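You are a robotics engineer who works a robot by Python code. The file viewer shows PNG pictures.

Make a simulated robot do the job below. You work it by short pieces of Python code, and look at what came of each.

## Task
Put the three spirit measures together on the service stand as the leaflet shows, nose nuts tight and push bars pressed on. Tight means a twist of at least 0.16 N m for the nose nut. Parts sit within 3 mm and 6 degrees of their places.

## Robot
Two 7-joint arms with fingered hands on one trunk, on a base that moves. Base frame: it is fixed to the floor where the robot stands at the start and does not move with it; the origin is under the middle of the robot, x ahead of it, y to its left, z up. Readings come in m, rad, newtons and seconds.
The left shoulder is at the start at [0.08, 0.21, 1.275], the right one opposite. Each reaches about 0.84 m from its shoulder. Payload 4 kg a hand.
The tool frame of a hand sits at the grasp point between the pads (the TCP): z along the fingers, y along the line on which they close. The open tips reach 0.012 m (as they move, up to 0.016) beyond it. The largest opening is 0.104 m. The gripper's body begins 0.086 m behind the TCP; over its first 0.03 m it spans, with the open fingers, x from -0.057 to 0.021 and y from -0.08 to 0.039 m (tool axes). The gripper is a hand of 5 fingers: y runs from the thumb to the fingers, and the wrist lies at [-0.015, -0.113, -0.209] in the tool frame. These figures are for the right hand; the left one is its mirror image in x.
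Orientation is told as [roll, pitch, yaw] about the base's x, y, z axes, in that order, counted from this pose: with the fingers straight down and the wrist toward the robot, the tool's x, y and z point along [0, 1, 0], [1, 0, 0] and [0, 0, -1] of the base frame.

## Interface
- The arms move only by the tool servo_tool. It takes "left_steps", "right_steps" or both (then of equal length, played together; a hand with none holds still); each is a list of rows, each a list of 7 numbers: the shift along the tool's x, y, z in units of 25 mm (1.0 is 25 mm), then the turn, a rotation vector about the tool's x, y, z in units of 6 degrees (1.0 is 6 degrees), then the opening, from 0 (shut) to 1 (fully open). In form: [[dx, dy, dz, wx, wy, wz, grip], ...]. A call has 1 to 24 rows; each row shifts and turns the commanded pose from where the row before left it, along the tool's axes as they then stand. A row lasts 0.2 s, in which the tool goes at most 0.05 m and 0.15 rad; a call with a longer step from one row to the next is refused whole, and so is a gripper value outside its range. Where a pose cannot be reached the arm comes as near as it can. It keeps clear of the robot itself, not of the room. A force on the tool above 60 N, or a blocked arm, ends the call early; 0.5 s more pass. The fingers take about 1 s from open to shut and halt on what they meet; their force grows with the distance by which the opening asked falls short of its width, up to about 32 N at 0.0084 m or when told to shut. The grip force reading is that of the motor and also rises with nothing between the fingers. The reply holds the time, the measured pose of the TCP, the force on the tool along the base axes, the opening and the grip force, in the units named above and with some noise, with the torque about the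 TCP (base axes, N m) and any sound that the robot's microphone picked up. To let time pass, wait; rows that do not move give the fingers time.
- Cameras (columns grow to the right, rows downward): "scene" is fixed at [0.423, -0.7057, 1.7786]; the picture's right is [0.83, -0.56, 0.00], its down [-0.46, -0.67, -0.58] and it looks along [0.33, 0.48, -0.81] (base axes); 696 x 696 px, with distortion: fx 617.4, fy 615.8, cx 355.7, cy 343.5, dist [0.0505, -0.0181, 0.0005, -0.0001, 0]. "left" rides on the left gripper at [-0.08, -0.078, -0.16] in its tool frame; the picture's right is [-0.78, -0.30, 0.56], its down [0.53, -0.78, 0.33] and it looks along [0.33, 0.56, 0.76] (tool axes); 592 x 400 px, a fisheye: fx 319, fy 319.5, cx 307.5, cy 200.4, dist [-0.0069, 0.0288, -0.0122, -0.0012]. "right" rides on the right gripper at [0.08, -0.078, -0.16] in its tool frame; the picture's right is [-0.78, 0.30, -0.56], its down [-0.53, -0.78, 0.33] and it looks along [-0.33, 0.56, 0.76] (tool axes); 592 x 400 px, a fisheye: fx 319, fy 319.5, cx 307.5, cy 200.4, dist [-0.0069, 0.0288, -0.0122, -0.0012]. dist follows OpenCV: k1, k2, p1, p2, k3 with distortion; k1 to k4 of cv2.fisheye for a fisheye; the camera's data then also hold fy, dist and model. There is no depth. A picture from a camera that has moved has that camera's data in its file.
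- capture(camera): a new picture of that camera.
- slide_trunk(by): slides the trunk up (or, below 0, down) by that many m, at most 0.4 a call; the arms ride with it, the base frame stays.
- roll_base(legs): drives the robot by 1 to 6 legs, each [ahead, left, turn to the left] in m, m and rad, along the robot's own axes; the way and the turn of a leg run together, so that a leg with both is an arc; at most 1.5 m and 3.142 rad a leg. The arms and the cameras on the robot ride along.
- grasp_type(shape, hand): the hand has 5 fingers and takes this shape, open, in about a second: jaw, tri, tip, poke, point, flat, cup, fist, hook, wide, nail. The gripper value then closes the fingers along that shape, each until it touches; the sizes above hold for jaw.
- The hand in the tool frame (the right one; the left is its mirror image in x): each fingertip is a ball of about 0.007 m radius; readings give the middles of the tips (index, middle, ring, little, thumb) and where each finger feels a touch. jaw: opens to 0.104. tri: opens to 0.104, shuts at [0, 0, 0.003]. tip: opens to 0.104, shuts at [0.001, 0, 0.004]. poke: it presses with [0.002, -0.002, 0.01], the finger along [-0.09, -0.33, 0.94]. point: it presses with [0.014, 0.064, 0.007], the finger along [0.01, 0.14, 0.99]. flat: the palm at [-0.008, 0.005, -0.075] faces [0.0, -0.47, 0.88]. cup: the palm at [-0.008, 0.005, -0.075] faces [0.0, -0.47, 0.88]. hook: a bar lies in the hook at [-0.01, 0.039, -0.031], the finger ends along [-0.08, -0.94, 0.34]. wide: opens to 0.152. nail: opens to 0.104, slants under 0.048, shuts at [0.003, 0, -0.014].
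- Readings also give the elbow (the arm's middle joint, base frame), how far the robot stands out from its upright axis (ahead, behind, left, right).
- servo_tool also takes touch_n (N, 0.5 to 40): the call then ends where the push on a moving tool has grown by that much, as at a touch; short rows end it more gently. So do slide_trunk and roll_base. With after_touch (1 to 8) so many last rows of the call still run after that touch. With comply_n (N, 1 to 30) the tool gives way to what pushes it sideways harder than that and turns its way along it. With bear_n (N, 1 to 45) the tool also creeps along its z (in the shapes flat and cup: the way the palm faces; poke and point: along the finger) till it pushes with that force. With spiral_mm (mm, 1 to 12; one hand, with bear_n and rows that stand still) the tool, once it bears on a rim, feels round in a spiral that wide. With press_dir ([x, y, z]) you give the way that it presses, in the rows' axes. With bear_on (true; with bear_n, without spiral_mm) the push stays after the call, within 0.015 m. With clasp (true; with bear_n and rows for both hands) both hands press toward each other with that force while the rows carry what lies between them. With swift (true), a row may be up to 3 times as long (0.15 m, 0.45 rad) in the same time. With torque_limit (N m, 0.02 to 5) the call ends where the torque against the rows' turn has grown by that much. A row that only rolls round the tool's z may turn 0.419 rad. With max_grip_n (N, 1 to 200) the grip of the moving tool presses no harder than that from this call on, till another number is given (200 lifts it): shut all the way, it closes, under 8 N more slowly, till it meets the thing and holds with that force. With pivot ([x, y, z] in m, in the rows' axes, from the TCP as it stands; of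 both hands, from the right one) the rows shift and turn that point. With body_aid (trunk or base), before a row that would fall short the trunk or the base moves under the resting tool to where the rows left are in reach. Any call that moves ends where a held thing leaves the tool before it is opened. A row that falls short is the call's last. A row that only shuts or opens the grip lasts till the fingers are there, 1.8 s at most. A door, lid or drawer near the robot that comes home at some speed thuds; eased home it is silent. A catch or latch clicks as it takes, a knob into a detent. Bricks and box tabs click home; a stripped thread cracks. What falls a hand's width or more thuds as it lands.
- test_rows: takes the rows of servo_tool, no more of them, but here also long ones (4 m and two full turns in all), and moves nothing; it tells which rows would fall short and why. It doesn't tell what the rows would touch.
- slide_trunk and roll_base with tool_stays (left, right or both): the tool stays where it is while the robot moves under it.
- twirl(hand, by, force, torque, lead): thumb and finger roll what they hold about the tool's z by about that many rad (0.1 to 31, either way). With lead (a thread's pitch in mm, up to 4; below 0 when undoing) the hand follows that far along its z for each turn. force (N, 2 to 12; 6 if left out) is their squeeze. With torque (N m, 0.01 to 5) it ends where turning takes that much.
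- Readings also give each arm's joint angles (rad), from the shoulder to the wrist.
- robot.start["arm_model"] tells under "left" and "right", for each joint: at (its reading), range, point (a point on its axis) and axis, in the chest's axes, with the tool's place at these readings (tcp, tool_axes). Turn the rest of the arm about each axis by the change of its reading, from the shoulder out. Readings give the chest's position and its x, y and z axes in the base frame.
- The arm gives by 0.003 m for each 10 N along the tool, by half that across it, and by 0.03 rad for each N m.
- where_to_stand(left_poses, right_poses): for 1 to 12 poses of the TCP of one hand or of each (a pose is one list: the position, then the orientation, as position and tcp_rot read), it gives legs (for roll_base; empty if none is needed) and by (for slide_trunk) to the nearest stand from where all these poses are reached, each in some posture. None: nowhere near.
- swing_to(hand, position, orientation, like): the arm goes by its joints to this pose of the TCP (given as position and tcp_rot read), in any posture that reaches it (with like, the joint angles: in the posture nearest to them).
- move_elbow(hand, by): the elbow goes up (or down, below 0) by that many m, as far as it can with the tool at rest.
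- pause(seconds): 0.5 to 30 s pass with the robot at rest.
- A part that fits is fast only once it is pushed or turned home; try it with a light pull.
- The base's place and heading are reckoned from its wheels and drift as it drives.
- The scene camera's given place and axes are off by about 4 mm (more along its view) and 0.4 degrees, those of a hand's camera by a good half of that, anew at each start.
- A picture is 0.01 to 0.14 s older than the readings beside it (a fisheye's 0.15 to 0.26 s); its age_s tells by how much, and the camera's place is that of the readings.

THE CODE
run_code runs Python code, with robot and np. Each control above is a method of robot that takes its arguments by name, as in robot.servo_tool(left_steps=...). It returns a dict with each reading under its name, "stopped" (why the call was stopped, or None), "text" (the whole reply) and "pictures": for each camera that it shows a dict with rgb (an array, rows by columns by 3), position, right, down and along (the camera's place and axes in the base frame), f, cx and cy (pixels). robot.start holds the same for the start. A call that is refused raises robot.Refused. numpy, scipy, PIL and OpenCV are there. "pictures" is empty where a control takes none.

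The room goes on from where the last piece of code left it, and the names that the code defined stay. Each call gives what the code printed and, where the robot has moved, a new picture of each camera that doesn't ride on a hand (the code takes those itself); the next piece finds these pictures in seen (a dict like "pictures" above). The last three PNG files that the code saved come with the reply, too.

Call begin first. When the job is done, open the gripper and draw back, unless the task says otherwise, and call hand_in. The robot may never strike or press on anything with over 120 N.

Request:
begin()

```text
The code runs in /workdir/runs/start0.
time: 0.0
left_position: [0.5436, 0.0014, 1.213]
left_tcp_rot: [0.002, 0.002, 0.0]
left_ft_force: [-0.1, -0.4, 0.5]
left_wrist_torque: [0.02, 0.01, 0.01]
left_grip_width: 0.1037
left_gripper_force: 0.0
left_shape: jaw
left_fingertips: [[-0.0058, 0.0578, 0.0038], [0.0112, 0.059, 0.0049], [0.0279, 0.0593, 0.0007], [0.0438, 0.057, -0.019], [0.0009, -0.0592, 0.002]]
left_joint angles: [-0.026, 1.379, -0.71, 1.449, 0.485, -2.005, 0.806]
left_elbow: [0.373, 0.2141, 1.2008]
right_position: [0.4733, -0.3646, 1.1311]
right_tcp_rot: [0.002, 0.001, 0.0]
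right_ft_force: [0.1, 0.4, -0.5]
right_wrist_torque: [0.0, -0.03, -0.02]
right_grip_width: 0.1032
right_gripper_force: 0.1
right_shape: jaw
right_fingertips: [[0.0063, 0.0579, 0.0034], [-0.011, 0.059, 0.0041], [-0.0289, 0.0581, 0.0009], [-0.0433, 0.0569, -0.0195], [-0.0001, -0.0586, 0.0017]]
right_joint angles: [0.777, 0.88, -0.281, 1.843, 0.588, -2.012, -0.084]
right_elbow: [0.2334, -0.3674, 1.0708]
trunk travel left (down, up): [-0.65, 0.19]
robot x, y, heading: [0.0002, 0.0012, 0.0]
stands out: [0.62, 0.27, 0.279, 0.437]
chest position: [0.0045, -0.0012, 1.2749]
chest axes: [[1.0, 0.0, -0.0029], [0.0, 1.0, 0.001], [0.0029, -0.001, 1.0]]
at 0 s; pictures: scene
```

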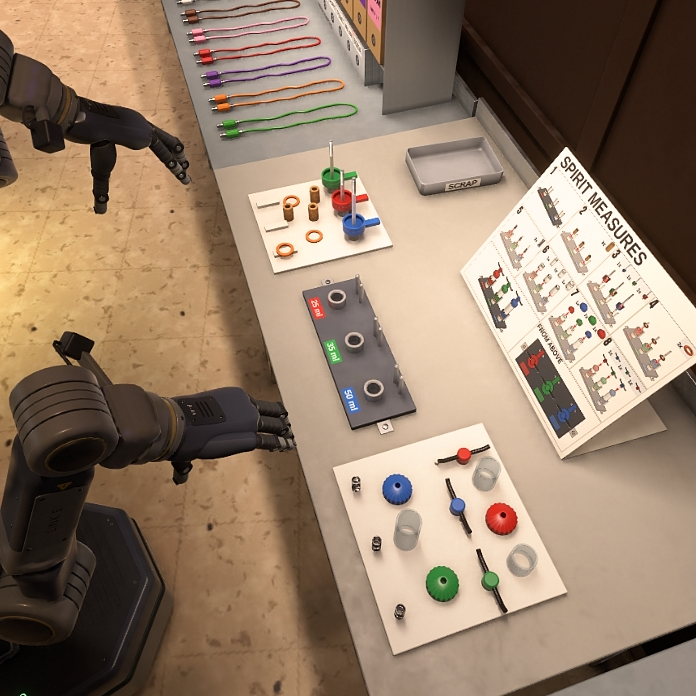

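```python
import cv2, json
from PIL import Image
print(robot.start.keys())
print(robot.start['arm_model'])
p=robot.start['pictures']['scene']
print({k:v for k,v in p.items() if k!='rgb'})
def save(a,name,s=1,box=None):
    im=Image.fromarray(a)
    if box: im=im.crop(box)
    if s!=1: im=im.resize((int(im.width*s),int(im.height*s)),Image.LANCZOS)
    im.save(name)
save(p['rgb'],'a.png',4,(450,135,696,470))
l=robot.capture(camera='left'); r=robot.capture(camera='right')
print(l['text']); 
save(l['pictures']['left']['rgb'],'l.png',2)
save(r['pictures']['right']['rgb'],'r.png',2)
print({k:v for k,v in l['pictures']['left'].items() if k!='rgb'})
```

```text
dict_keys(['stopped', 'text', 'time', 'left_position', 'left_tcp_rot', 'left_ft_force', 'left_wrist_torque', 'left_grip_width', 'left_gripper_force', 'left_shape', 'left_fingertips', 'left_joint angles', 'left_elbow', 'right_position', 'right_tcp_rot', 'right_ft_force', 'right_wrist_torque', 'right_grip_width', 'right_gripper_force', 'right_shape', 'right_fingertips', 'right_joint angles', 'right_elbow', 'trunk travel left (down, up)', 'robot x, y, heading', 'stands out', 'chest position', 'chest axes', 'pictures', 'arm_model'])
{'left': {'at': [-0.02653, 1.37881, -0.7107, 1.44793, 0.4859, -2.00608, 0.80599], 'range': [[-1.8675, 1.8675], [-1.15192, 2.16421], [-2.56563, 2.56563], [0.03491, 2.56563], [-2.86234, 2.86234], [-2.00713, 2.00713], [-3.00197, 3.00197]], 'point': [[0.0761, 0.2114, 0.0701], [0.0763, 0.2113, 0.0001], [0.1647, 0.2089, -0.0168], [0.3684, 0.2165, -0.0712], [0.3726, 0.1527, 0.0032], [0.4225, 0.0194, 0.1493], [0.4649, 0.0193, 0.0936]], 'axis': [[-0.0029, 0.001, 1.0], [-0.0266, -0.9996, 0.0009], [-0.9818, 0.0263, 0.1879], [-0.1427, -0.755, -0.64], [-0.2444, 0.6535, -0.7164], [-0.5741, -0.6929, -0.4362], [-0.6055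, 0.0007, 0.7958]], 'slides': [False, False, False, False, False, False, False], 'tcp': [0.5369, 0.0042, -0.0594], 'tool_axes': [[-0.0001, 1.0, -0.001], [1.0, 0.0001, 0.0047], [0.0047, -0.001, -1.0]]}, 'right': {'at': [0.7772, 0.8793, -0.28152, 1.84377, 0.588, -2.01289, -0.08465], 'range': [[-1.8675, 1.8675], [-1.15192, 2.16421], [-2.56563, 2.56563], [0.03491, 2.56563], [-2.86234, 2.86234], [-2.00713, 2.00713], [-3.00197, 3.00197]], 'point': [[0.0761, -0.2086, 0.0705], [0.0763, -0.2087, 0.0005], [0.1259, -0.2574, -0.0567], [0.229, -0.3663, -0.205], [0.2589, -0.362, -0.1117], [0.3523, -0.3776, 0.069], [0.3947, -0.3776, 0.0133]], 'axis': [[0.0029, -0.001, -1.0], [-0.7012, -0.7129, -0.0013], [0.551, -0.5408, -0.6356], [-0.548, -0.8089, 0.2132], [0.4576, -0.0765, 0.8859], [-0.0675, -0.9964, -0.0512], [0.6057, -0.0002, -0.7957]], 'slides': [False, False, False, False, False, False, False], 'tcp': [0.4668, -0.3626, -0.1397], 'tool_axes': [[0.0002, 1.0, 0.0], [1.0, -0.0002, 0.0048], [0.0048, 0.0, -1.0]]}}
{'position': array([ 0.423 , -0.7057,  1.7786]), 'right': array([ 0.8289, -0.5593,  0.    ]), 'down': array([-0.4551, -0.6745, -0.5813]), 'along': array([ 0.3252,  0.4819, -0.8137]), 'f': 617.4, 'cx': 355.7, 'cy': 343.5, 'fy': 615.8, 'dist': array([ 0.0505, -0.0181,  0.0005, -0.0001,  0.    ]), 'model': 'radial', 'age_s': 0.037}
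taken
{'position': array([ 0.4667, -0.0784,  1.3718]), 'right': array([-0.2975, -0.7762, -0.5559]), 'down': array([-0.7773,  0.535 , -0.331 ]), 'along': array([ 0.5543,  0.3336, -0.7625]), 'f': 319.0, 'cx': 307.5, 'cy': 200.4, 'fy': 319.5, 'dist': array([-0.0069,  0.0288, -0.0122, -0.0012]), 'model': 'fisheye', 'age_s': 0.23}
at 0 s; pictures: a.png, l.png, r.png
```

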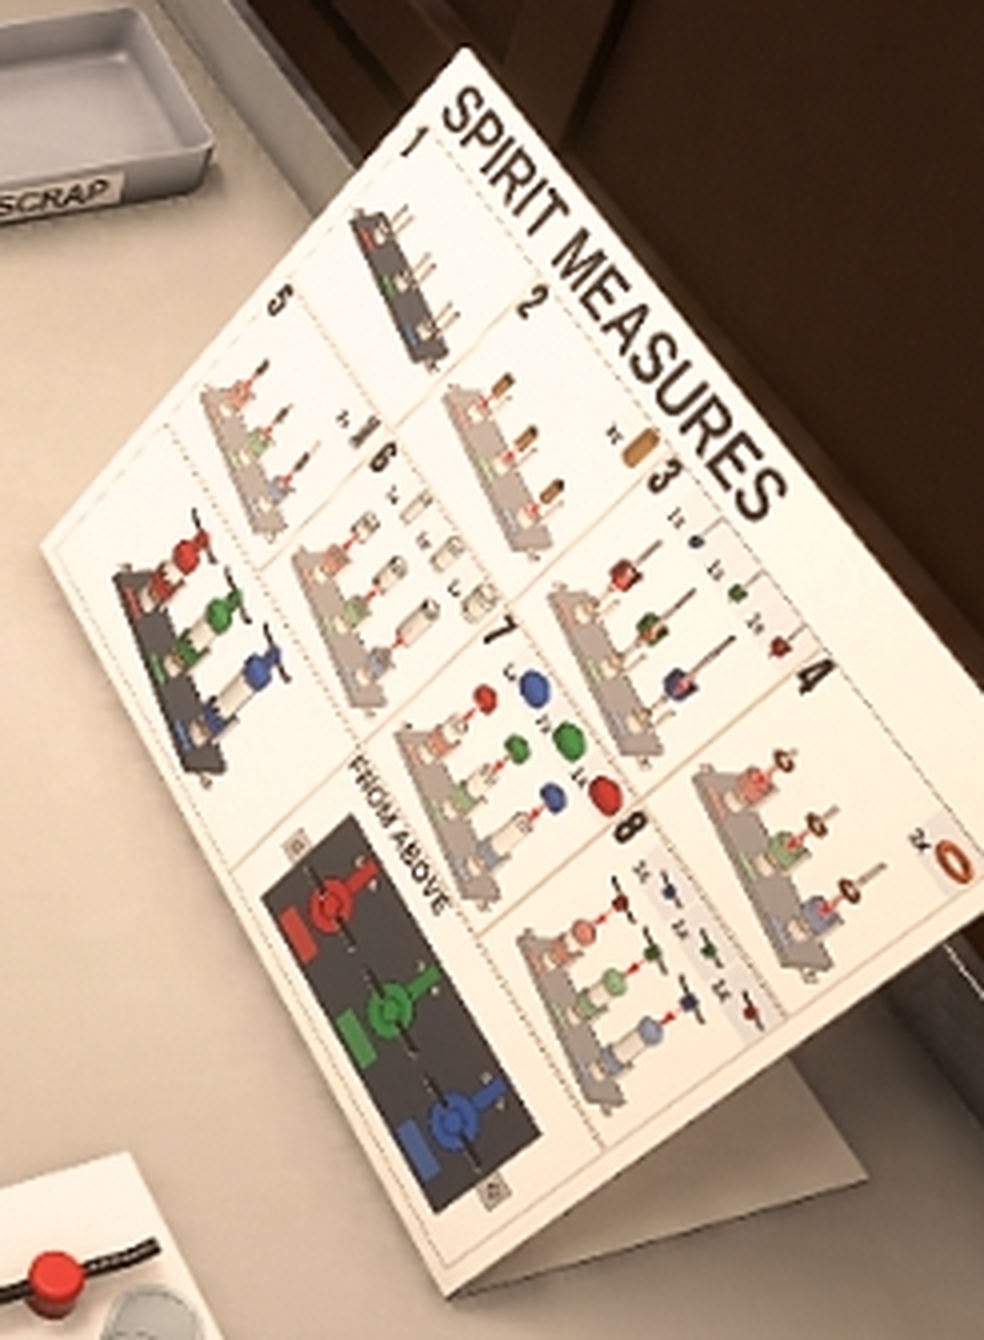

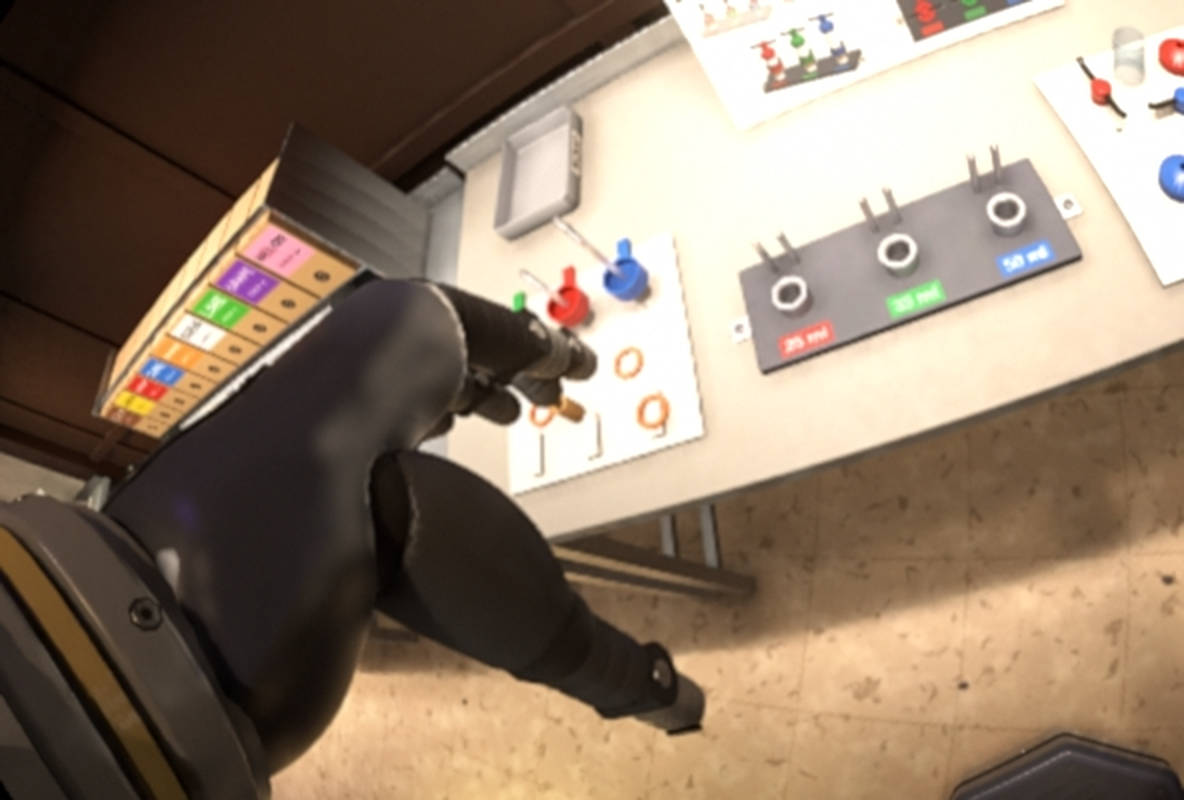

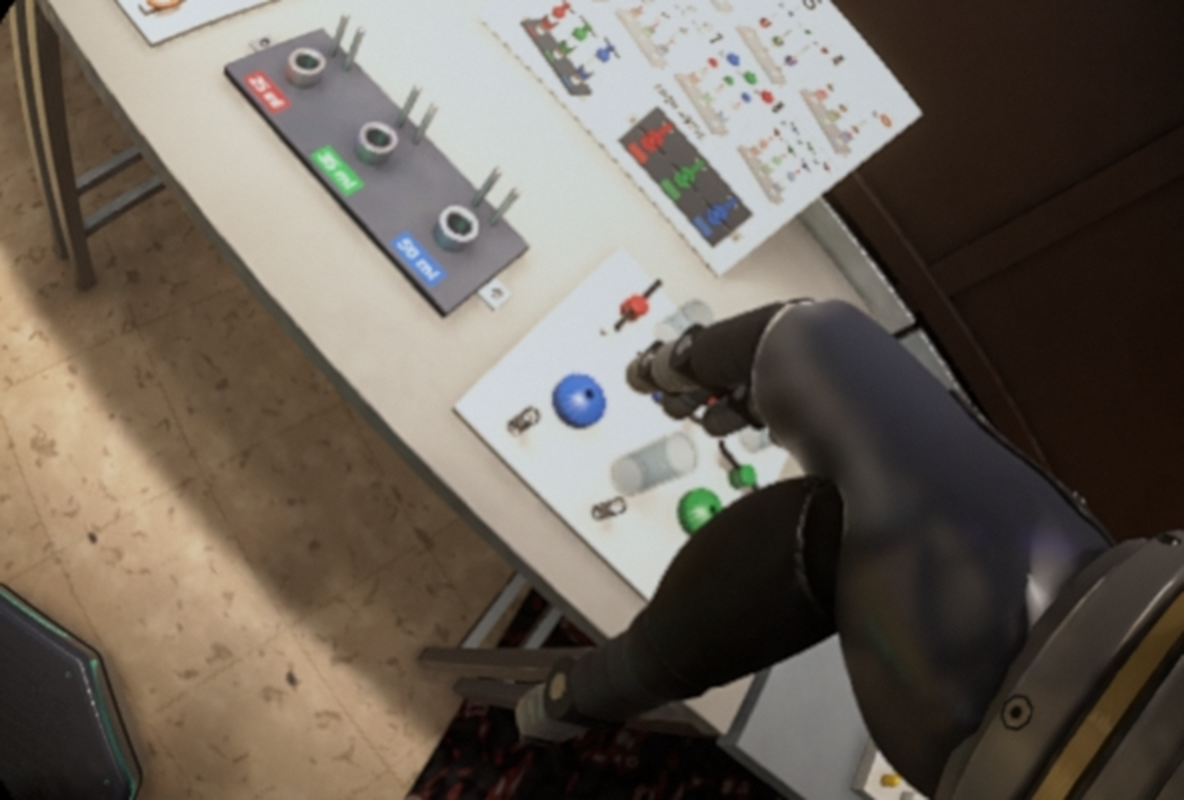

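```python
from scipy.spatial.transform import Rotation as Rot
np.set_printoptions(precision=4,suppress=True,linewidth=160)
def K(c): return np.array([[c['f'],0,c['cx']],[0,c.get('fy',c['f']),c['cy']],[0,0,1.]])
def Rc(c): return np.array([c['right'],c['down'],c['along']]).T
def ray(c,uv):
    uv=np.array(uv,float).reshape(-1,1,2)
    if c['model']=='fisheye': n=cv2.fisheye.undistortPoints(uv,K(c),np.array(c['dist'],float))
    else: n=cv2.undistortPoints(uv,K(c),np.array(c['dist'],float))
    n=n.reshape(-1,2); d=np.c_[n,np.ones(len(n))]@Rc(c).T
    d/=np.linalg.norm(d,axis=1)[:,None]
    return d[0] if len(d)==1 else d
def proj(c,P):
    P=np.array(P,float).reshape(-1,3); q=(P-np.array(c['position']))@Rc(c)
    if c['model']=='fisheye':
        r=np.hypot(q[:,0],q[:,1]); th=np.arctan2(r,q[:,2]); k=c['dist']
        td=th*(1+k[0]*th**2+k[1]*th**4+k[2]*th**6+k[3]*th**8)
        s=td/np.maximum(r,1e-12); uv=np.c_[c['f']*q[:,0]*s+c['cx'],c['fy']*q[:,1]*s+c['cy']]
    else:
        uv=cv2.projectPoints(q.reshape(-1,1,3),np.zeros(3),np.zeros(3),K(c),np.array(c['dist'],float))[0].reshape(-1,2)
    return uv[0] if len(uv)==1 else uv
def onz(c,uv,z):
    d=ray(c,uv); o=np.array(c['position'])
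    if d.ndim==1: return o+d*(z-o[2])/d[2]
    return o+d*((z-o[2])/d[:,2])[:,None]
def tri(obs):
    A=np.zeros((3,3));b=np.zeros(3)
    for c,uv in obs:
        d=ray(c,uv);M=np.eye(3)-np.outer(d,d);A+=M;b+=M@np.array(c['position'])
    P=np.linalg.solve(A,b)
    return P,[np.round(proj(c,P)-np.array(uv),1) for c,uv in obs]
S0=p;L0=l['pictures']['left'];R0=r['pictures']['right']
for n,(a,b,c_) in dict(s25=((337,296),(789,291),(304,64)),s35=((354,340),(898,252),(377,140)),s50=((374,388),(1007,209),(457,225)),tab=((385,427),(1069,205),(495,292))).items():
    print(n,tri([(S0,a),(L0,(np.array(b)-.5)/2),(R0,(np.array(c_)-.5)/2)]))
save(p['rgb'],'a.png',6,(235,130,415,290))
save(p['rgb'],'b.png',4.5,(325,415,575,660))
save(p['rgb'],'c.png',6,(290,265,430,445))
```

```text
s25 (array([ 0.8116, -0.0653,  0.8822]), [array([-0.4,  1.1]), array([-0.5,  1.4]), array([ 1.9, -1.3])])
s35 (array([ 0.7804, -0.1697,  0.884 ]), [array([-0.3,  1.2]), array([-0.4,  0.2]), array([ 0.5, -1. ])])
s50 (array([ 0.7509, -0.2729,  0.887 ]), [array([-0.6,  1.2]), array([-0.5,  0.4]), array([ 1., -1.])])
tab (array([ 0.7324, -0.3325,  0.8631]), [array([-0.5,  0.5]), array([-0.5, -0.2]), array([ 0.4, -0. ])])
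at 0 s; pictures: a.png, b.png, c.png
```

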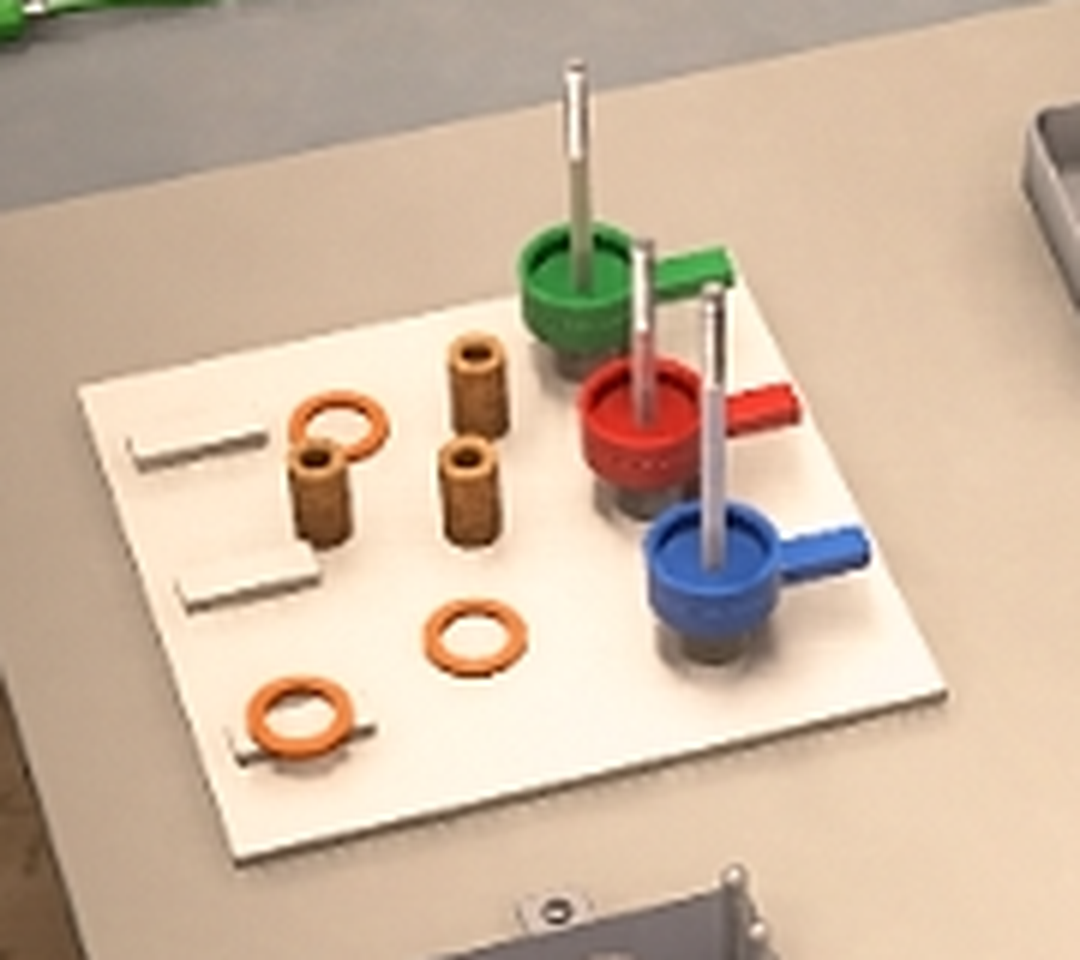

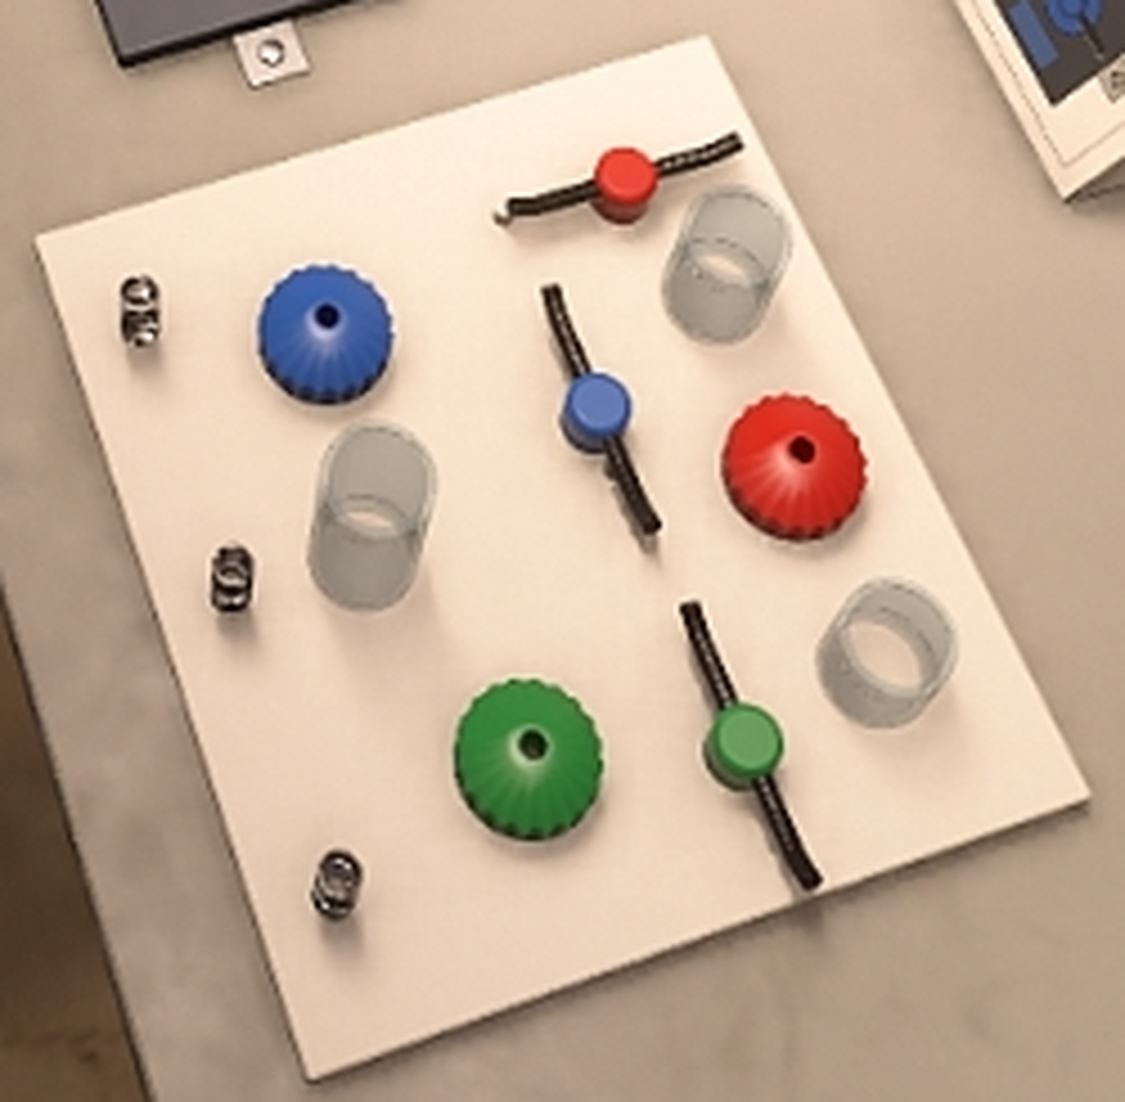

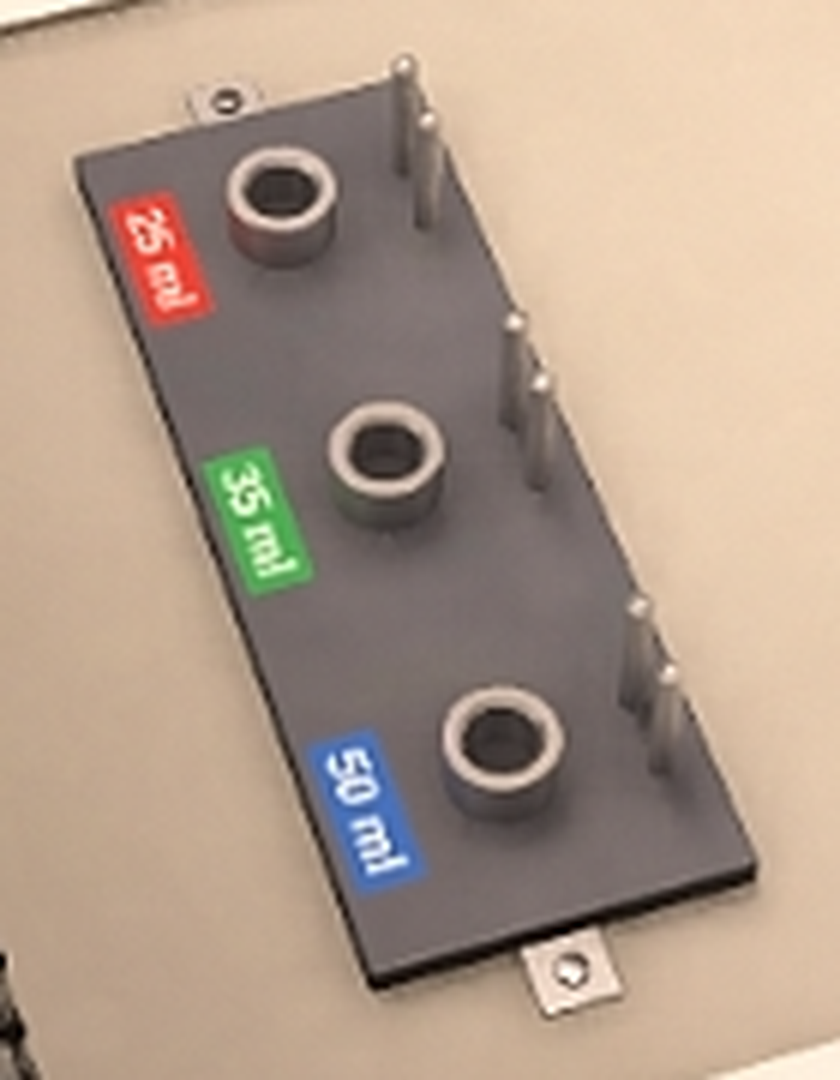

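```python
def A(u,v): return (235+(u+.5)/6-.5,130+(v+.5)/6-.5)
def B(u,v): return (325+(u+.5)/4.5-.5,415+(v+.5)/4.5-.5)
def C(u,v): return (290+(u+.5)/6-.5,265+(v+.5)/6-.5)
z=0.862
for n,uv in dict(edge1=(215,170),edge2=(375,695),edge3=(295,440),trayL1=A(80,388),trayL2=A(238,860),trayL3=A(945,692),trayR1=B(36,238),trayR2=B(708,36),trayR3=B(1088,795),trayR4=B(312,1078),leaf1=(460,272),leaf2=(562,458),leafb=(666,429),scrap=(421,195),scrap2=(503,182),box=(382,113),box2=(450,100),st1=C(372,988),st2=C(756,880)).items():
    print(n,onz(S0,uv,z))
print('leaf top', tri([(S0,(460,272)),(L0,(745/2,127/2))]), tri([(S0,(562,458)),(R0,(720/2,274/2))]),tri([(S0,(696,362)),(R0,(922/2,113/2))]))
```

```text
edge1 [0.7961 0.4175 0.862 ]
edge2 [ 0.4992 -0.6371  0.862 ]
edge3 [ 0.598  -0.2687  0.862 ]
trayL1 [0.8191 0.3043 0.862 ]
trayL2 [0.7519 0.0706 0.862 ]
trayL3 [0.9912 0.0024 0.862 ]
trayR1 [ 0.6228 -0.3439  0.862 ]
trayR2 [ 0.8729 -0.4152  0.862 ]
trayR3 [ 0.7949 -0.6833  0.862 ]
trayR4 [ 0.5469 -0.6131  0.862 ]
leaf1 [ 1.0588 -0.1337  0.862 ]
leaf2 [ 0.9368 -0.5347  0.862 ]
leafb [ 1.115  -0.5911  0.862 ]
scrap [1.133  0.0901 0.862 ]
scrap2 [1.3098 0.0213 0.862 ]
box [1.2355 0.3823 0.862 ]
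box2 [1.4081 0.3302 0.862 ]
st1 [ 0.6857 -0.3042  0.862 ]
st2 [ 0.7943 -0.3364  0.862 ]
leaf top (array([ 1.0545, -0.1374,  0.8667]), [array([-0.2,  0.5]), array([-0.4, -0.2])]) (array([ 0.9335, -0.5355,  0.869 ]), [array([ 0.1, -0.5]), array([0. , 0.3])]) (array([ 1.0303, -0.5713,  1.1314]), [array([ -0.8, -11.1]), array([0.4, 6.6])])
at 0 s; pictures: none, as the robot has not moved
```

```python
from scipy.optimize import least_squares
AM=robot.start['arm_model']
R00=np.array([[0,1,0],[1,0,0],[0,0,-1.]]).T
def rpy2R(rpy): return Rot.from_euler('xyz',rpy).as_matrix()@R00
def R2rpy(R): return Rot.from_matrix(R@R00.T).as_euler('xyz')
def fk(h,q,allp=False):
    m=AM[h];R=np.eye(3);t=np.zeros(3);pts=[]
    for i in range(7):
        a=np.array(m['axis'][i]);a=a/np.linalg.norm(a);p0=np.array(m['point'][i])
        pts.append(R@p0+t)
        Ri=Rot.from_rotvec(a*(q[i]-m['at'][i])).as_matrix()
        t=R@(p0-Ri@p0)+t;R=R@Ri
    P=R@np.array(m['tcp'])+t;RR=R@np.array(m['tool_axes']).T
    return (P,RR,pts) if allp else (P,RR)
def ik(h,P,R,q0=None,wm=0.002):
    m=AM[h];lo,hi=np.array(m['range']).T;mid=(lo+hi)/2;hw=(hi-lo)/2
    if q0 is None:q0=np.array(m['at'])
    q0=np.clip(q0,lo+1e-3,hi-1e-3)
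    def f(q):
        p_,r_=fk(h,q);return np.r_[p_-P,0.3*Rot.from_matrix(r_@R.T).as_rotvec(),wm*((q-mid)/hw)**3]
    s=least_squares(f,q0,bounds=(lo,hi));e=f(s.x)
    return s.x,np.linalg.norm(e[:6]),np.min(np.minimum(s.x-lo,hi-s.x))
print('base front',onz(S0,(172,590),0.1),onz(S0,(165,560),0.15),onz(S0,(128,512),0.2),onz(S0,(150,660),0.1))
th=np.radians(-15.9);ex=np.array([np.cos(th),np.sin(th),0]);ey=np.array([-np.sin(th),np.cos(th),0])
for d in (0.25,0.3,0.35):
  for H in (1.275,1.37,1.45):
    out=[]
    for h,dep,lat,z in [('left',.8,.05,.9),('left',.8,-.06,1.08),('left',.8,.16,1.08),('left',.93,.48,.9),('left',.74,.33,.87),('right',.8,.05,.9),('right',.8,.16,1.08),('right',.8,-.06,1.08),('right',.92,-.4,.9),('right',.72,-.2,.9)]:
        q,e,mg=ik(h,np.array([dep-d,lat-0.05,z-H]),R00)
        out.append('%.3f/%.2f'%(e,mg))
    print(d,H,out)
```

```text
base front [ 0.2644 -0.0952  0.1   ] [ 0.2844 -0.0352  0.15  ] [0.2593 0.1127 0.2   ] [ 0.1555 -0.2142  0.1   ]
0.25 1.275 ['0.000/0.79', '0.000/0.51', '0.000/0.61', '0.000/0.50', '0.000/0.78', '0.000/0.79', '0.000/0.51', '0.000/0.62', '0.000/0.49', '0.000/0.68']
0.25 1.37 ['0.000/1.02', '0.000/0.61', '0.000/0.70', '0.003/0.00', '0.000/1.09', '0.000/1.02', '0.000/0.61', '0.000/0.70', '0.004/0.00', '0.000/0.96']
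0.25 1.45 ['0.000/0.79', '0.000/0.81', '0.000/0.71', '0.038/0.00', '0.000/1.10', '0.000/0.80', '0.000/0.81', '0.000/0.71', '0.039/0.00', '0.000/1.18']
0.3 1.275 ['0.000/0.69', '0.000/0.46', '0.000/0.57', '0.000/0.85', '0.000/0.71', '0.000/0.69', '0.000/0.46', '0.000/0.58', '0.000/0.83', '0.000/0.56']
0.3 1.37 ['0.000/0.94', '0.000/0.54', '0.000/0.65', '0.000/0.55', '0.000/0.98', '0.000/0.94', '0.000/0.54', '0.000/0.65', '0.000/0.53', '0.000/0.81']
0.3 1.45 ['0.000/1.00', '0.000/0.69', '0.000/0.69', '0.004/0.00', '0.000/1.12', '0.000/1.01', '0.000/0.69', '0.000/0.69', '0.006/0.00', '0.000/1.01']
0.35 1.275 ['0.000/0.60', '0.000/0.41', '0.000/0.51', '0.000/0.87', '0.000/0.57', '0.000/0.60', '0.000/0.41', '0.000/0.50', '0.000/0.85', '0.000/0.42']
0.35 1.37 ['0.000/0.88', '0.000/0.48', '0.000/0.41', '0.000/0.86', '0.000/0.85', '0.000/0.88', '0.000/0.49', '0.000/0.55', '0.000/0.83', '0.000/0.69']
0.35 1.45 ['0.000/1.11', '0.000/0.58', '0.000/0.64', '0.000/0.50', '0.000/0.97', '0.000/1.11', '0.000/0.58', '0.000/0.64', '0.000/0.46', '0.000/0.86']
at 0 s; pictures: none, as the robot has not moved
```

```python
o=robot.slide_trunk(by=0.095)
o=robot.roll_base(legs=[[0.312,-0.037,0],[0,0,-0.2775]])
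print(o['text'])
```

```text
time: 5.7
left_position: [0.8395, -0.1842, 1.3062]
left_tcp_rot: [0.002, 0.002, -0.281]
left_ft_force: [0.0, 0.8, 0.2]
left_wrist_torque: [0.05, -0.01, 0.01]
left_grip_width: 0.1037
left_gripper_force: 0.1
left_shape: jaw
left_fingertips: [[-0.0058, 0.0578, 0.0038], [0.0112, 0.059, 0.0049], [0.0279, 0.0593, 0.0007], [0.0438, 0.057, -0.019], [0.0009, -0.0592, 0.002]]
left_joint angles: [-0.028, 1.389, -0.71, 1.443, 0.49, -2.011, 0.806]
left_elbow: [0.7358, 0.0685, 1.2977]
right_position: [0.6702, -0.5164, 1.227]
right_tcp_rot: [0.003, 0.001, -0.281]
right_ft_force: [0.1, -0.5, -1.0]
right_wrist_torque: [0.01, -0.04, -0.02]
right_grip_width: 0.1032
right_gripper_force: 0.1
right_shape: jaw
right_fingertips: [[0.0063, 0.0579, 0.0034], [-0.011, 0.059, 0.0041], [-0.0289, 0.0581, 0.0009], [-0.0433, 0.0569, -0.0195], [-0.0001, -0.0586, 0.0017]]
right_joint angles: [0.777, 0.89, -0.279, 1.841, 0.593, -2.021, -0.079]
right_elbow: [0.4384, -0.4552, 1.1634]
trunk travel left (down, up): [-0.742, 0.098]
robot x, y, heading: [0.3144, -0.0357, -0.276]
stands out: [0.62, 0.27, 0.277, 0.439]
chest position: [0.32, -0.0385, 1.3668]
chest axes: [[0.9608, -0.2772, -0.0026], [0.2772, 0.9608, 0.0015], [0.0021, -0.0022, 1.0]]
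at 6 s; pictures: scene
```

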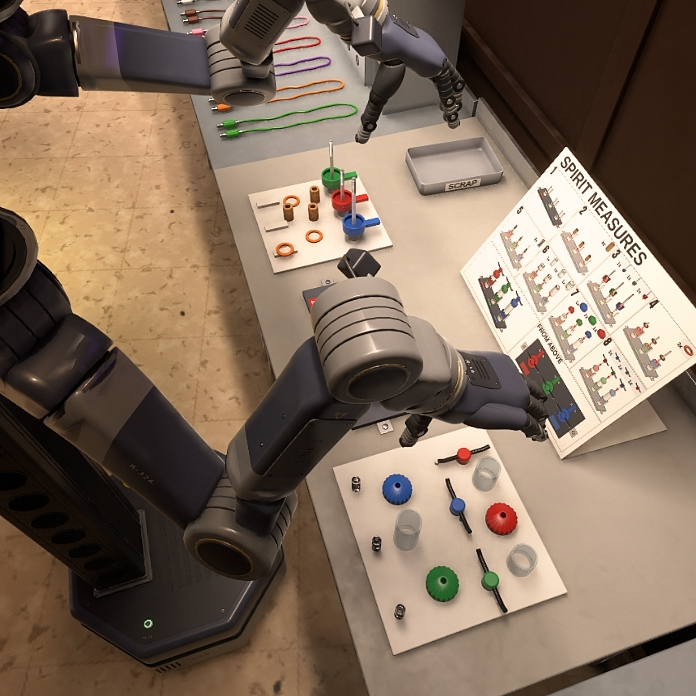

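```python
RT=Rot.from_euler('z',th).as_matrix()   # table->base
def camT(c):
    c=dict(c)
    for k in('position','right','down','along'): c[k]=RT.T@np.array(c[k])
    return c
ST={'o':o}; GR={'left':1.0,'right':1.0}; LOG=[]
def upd(o):
    ST['o']=o; return o
def pose(h,o=None):
    o=o or ST['o']; return RT.T@np.array(o[h+'_position']),RT.T@rpy2R(o[h+'_tcp_rot'])
def ori(yaw=0,pitch=0,roll=0): return rpy2R(np.radians([roll,pitch,yaw]))
def force(h,o=None):
    o=o or ST['o']; return RT.T@np.array(o[h+'_ft_force'])
def stat(h,o=None):
    o=o or ST['o'];P,R=pose(h,o)
    print(h,'t',o['time'],'P',P,'rpy',np.degrees(R2rpy(R)).round(1),'F',force(h,o).round(1),'T',(RT.T@np.array(o[h+'_wrist_torque'])).round(2),'w',o[h+'_grip_width'],'gf',o[h+'_gripper_force'],'stopped:',o['stopped'])
    ex_=[ln for ln in o['text'].split('\n') if not ln.startswith(('time:','left_position','right_position','left_tcp','right_tcp','left_ft_force:','right_ft_force:','left_wrist','right_wrist','left_grip','right_grip','left_shape','right_shape','left_fingertips','right_fingertips','left_joint','right_joint','left_elbow','right_elbow','trunk travel','robot x','stands out','chest'))]
    if ex_: print('   ',' | '.join(ex_))
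def mkrows(P0,R0,P1,R1,g,step=0.03,astep=0.12,n=None,ease=False):
    rv=Rot.from_matrix(R0.T@R1).as_rotvec();d=P1-P0
    if n is None:n=max(1,int(np.ceil(max(np.linalg.norm(d)/step,np.linalg.norm(rv)/astep))))
    rows=[];R=R0
    for i in range(n):
        rows.append([float(x) for x in np.r_[R.T@d/n/0.025,rv/n/np.radians(6),g]])
        R=R@Rot.from_rotvec(rv/n).as_matrix()
    return rows
def servo(h,rows,**kw):
    o=upd(robot.servo_tool(**{h+'_steps':rows},**kw));GR[h]=rows[-1][6];return o
def goto(h,P=None,R=None,g=None,step=0.03,astep=0.12,test=True,hold=0,quiet=False,**kw):
    P0,R0=pose(h);P=P0 if P is None else np.array(P,float);R=R0 if R is None else R;g=GR[h] if g is None else g
    rows=mkrows(P0,R0,P,R,g,step,astep)+[[0,0,0,0,0,0,g]]*hold
    for i in range(0,len(rows),24):
        o=servo(h,rows[i:i+24],**kw)
        if o['stopped']:break
    if not quiet or o['stopped']: stat(h)
    return o
def test(h,P,R):
    P0,R0=pose(h);rows=mkrows(P0,R0,np.array(P,float),R,GR[h],0.05,0.15)
    if len(rows)>24: rows=mkrows(P0,R0,np.array(P,float),R,GR[h],n=24)
    t=robot.test_rows(**{h+'_steps':rows});print(t['text']);return t
PICS=[]
def cap(h):
    o=robot.capture(camera=h);c=camT(o['pictures'][h])
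    if h!='scene': c['pose']=pose(h);c['hand']=h
    c['id']=len(PICS);PICS.append(c);return c
ST0=camT(S0)
for h in('left','right'):
    stat(h);c=cap(h);save(c['rgb'],h+'.png',2)
print(robot.capture(camera='left').keys())
for n,P in dict(l1=[1.0545,-0.1374,0.8667],l2=[0.9335,-0.5355,0.869]).items(): print(RT.T@P)
l1=RT.T@np.array([1.0545,-0.1374,0.8667]);l2=RT.T@np.array([0.9335,-0.5355,0.869])
# top corners: on the plane lateral=const
for uv,lat in(((566,147),l1[1]),):
    d=ray(ST0,uv);print(ST0['position']+d*(lat-ST0['position'][1])/d[1])
```

```text
left t 5.7 P [0.8578 0.0528 1.3062] rpy [ 0.1  0.1 -0.2] F [-0.2  0.8  0.2] T [0.05 0.   0.01] w 0.1037 gf 0.1 stopped: None
right t 5.7 P [ 0.786 -0.313  1.227] rpy [ 0.2  0.1 -0.2] F [ 0.2 -0.5 -1. ] T [ 0.02 -0.04 -0.02] w 0.1032 gf 0.1 stopped: None
dict_keys(['stopped', 'text', 'taken', 'pictures'])
[1.0518 0.1567 0.8667]
[ 1.0445 -0.2593  0.869 ]
[1.2045 0.1567 1.1238]
at 6 s; pictures: left.png, right.png
```

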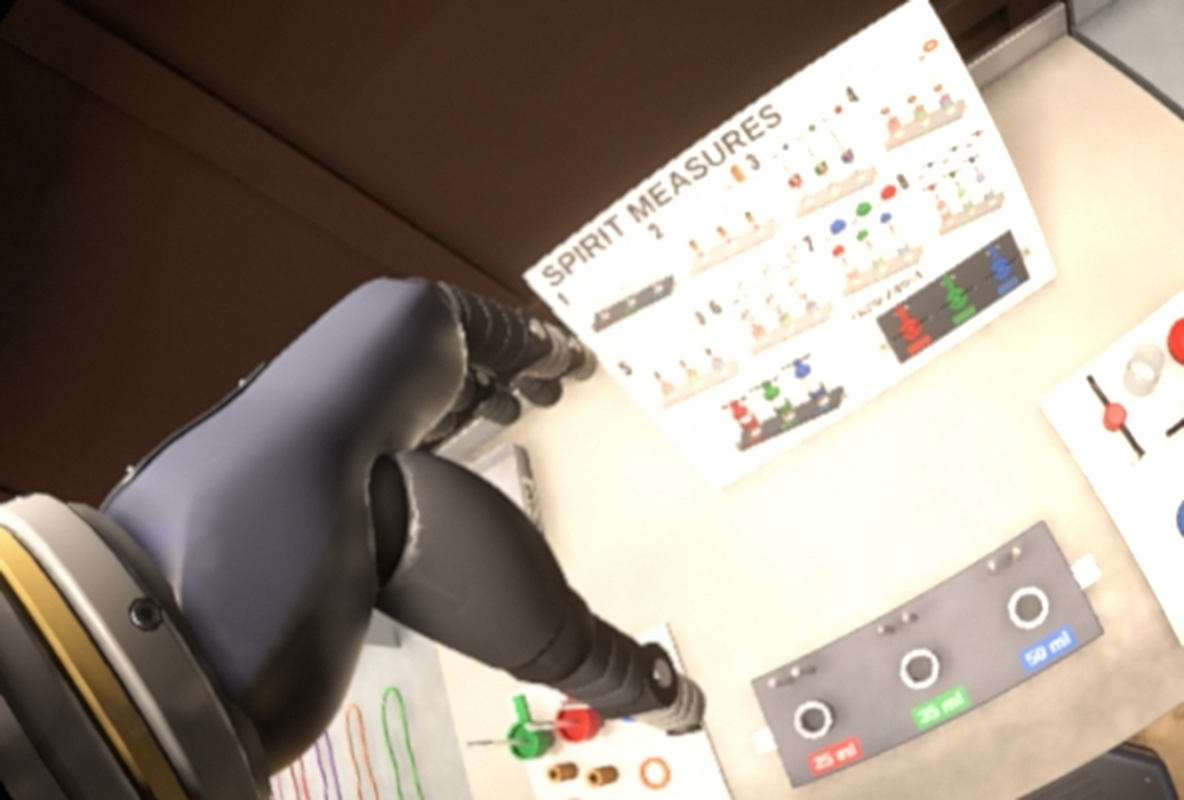

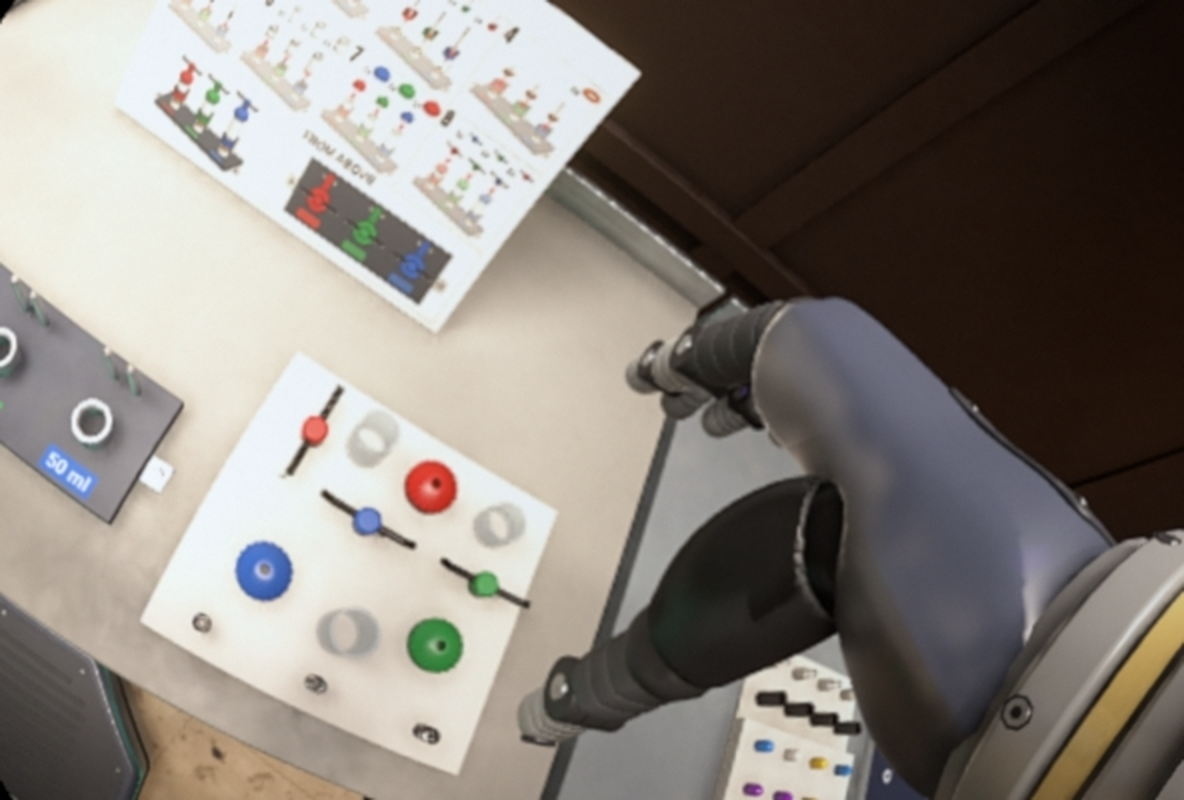

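```python
goto('left',[0.84,0.46,1.12],ori())
c=cap('left');save(c['rgb'],'l.png',2)
lo_=np.array([1.05,0.1567,0.8667]);lu=np.array([-0.0073,-0.416,0]);lu/=np.linalg.norm(lu);lv=np.array([0.1527,0,0.2571]);lv-=lu*(lv@lu);LH=np.linalg.norm(lv);lv/=LH;ln=np.cross(lu,lv);print(ln,LH)
def rect(c,o,u,v,W,H,s):
    a,b=np.meshgrid(np.arange(int(W*s))/s,H-np.arange(int(H*s))/s)
    uv=proj(c,o+a.reshape(-1,1)*u+b.reshape(-1,1)*v).reshape(a.shape+(2,)).astype(np.float32)
    return cv2.remap(c['rgb'],uv[...,0],uv[...,1],cv2.INTER_CUBIC)
P=np.array([1.0,-0.15,1.06]);print((P-lo_)@ln)
test('right',P,ori(0,-30))
```

```text
left t 9.6 P [0.8414 0.4615 1.1221] rpy [ 0.1  0.1 -0.2] F [ 0.2 -0.6  0.1] T [ 0.   -0.01  0.01] w 0.1037 gf 0.0 stopped: None
    left joints allow a turn about the tool's z of: [1.92, -1.396]
[-0.8597  0.0151  0.5106] 0.2990159226539197
0.13705587742230074
every row is in reach
right fingertips at the last pose, as now bent (base frame): [[0.971, -0.426, 1.086], [0.967, -0.443, 1.086], [0.961, -0.459, 1.089], [0.946, -0.47, 1.105], [0.871, -0.404, 1.029]]
at 10 s; pictures: scene, l.png
```

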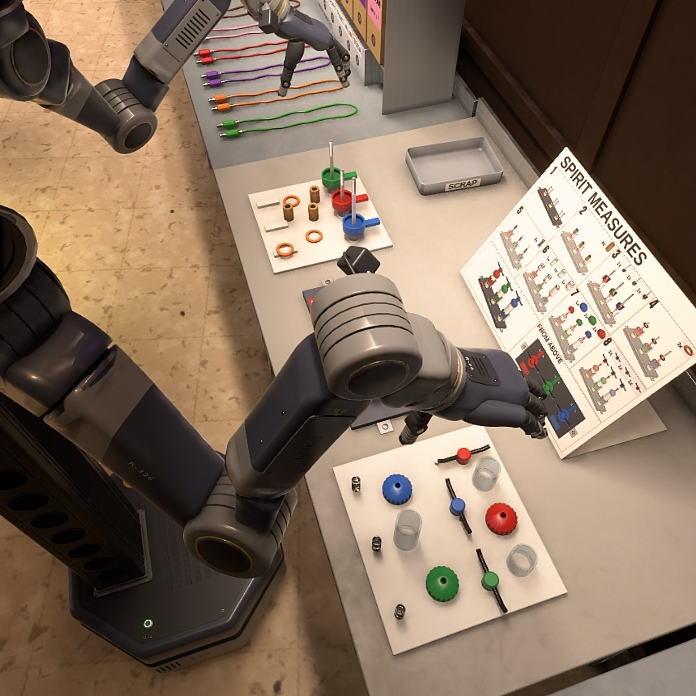

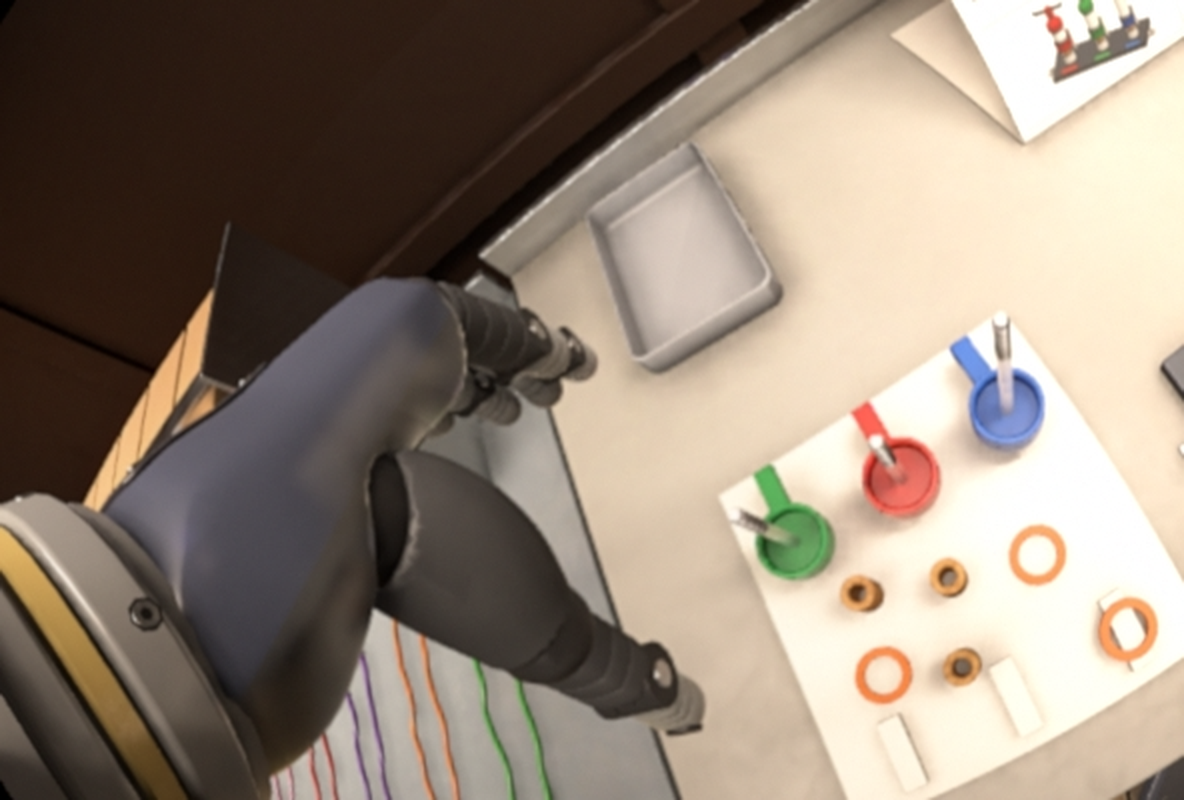

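```python
goto('right',[0.98,-0.2,1.15],ori(0,-30),g=0.1)
goto('right',[1.085,-0.2,1.02],ori(0,-30))
c1=cap('right');save(rect(c1,lo_,lu,lv,0.416,0.299,3200),'a.png')
goto('right',[1.085,-0.02,1.02],ori(0,-30))
c2=cap('right');save(rect(c2,lo_,lu,lv,0.416,0.299,3200),'b.png')
```

```text
right t 12.3 P [ 0.9775 -0.2029  1.1499] rpy [ -0.1 -29.8   0.1] F [0.4 0.  0.5] T [ 0.02 -0.01 -0.01] w 0.0094 gf 0.1 stopped: None
    right joints allow a turn about the tool's z of: [3.142, -3.142]
right t 14.1 P [ 1.0868 -0.1969  1.0225] rpy [ -0.1 -29.8   0.1] F [-0.2 -0.4  0.3] T [0.   0.06 0.  ] w 0.0094 gf 0.0 stopped: None
    right joints allow a turn about the tool's z of: [1.396, 0.0]
right t 15.8 P [ 1.0846 -0.019   1.02  ] rpy [ -0.1 -30.3   0.1] F [-0.3 -0.5  0.6] T [-0.01 -0.04  0.01] w 0.0094 gf 0.0 stopped: None
    right joints allow a turn about the tool's z of: [0.873, -0.349]
at 16 s; pictures: scene, a.png, b.png
```

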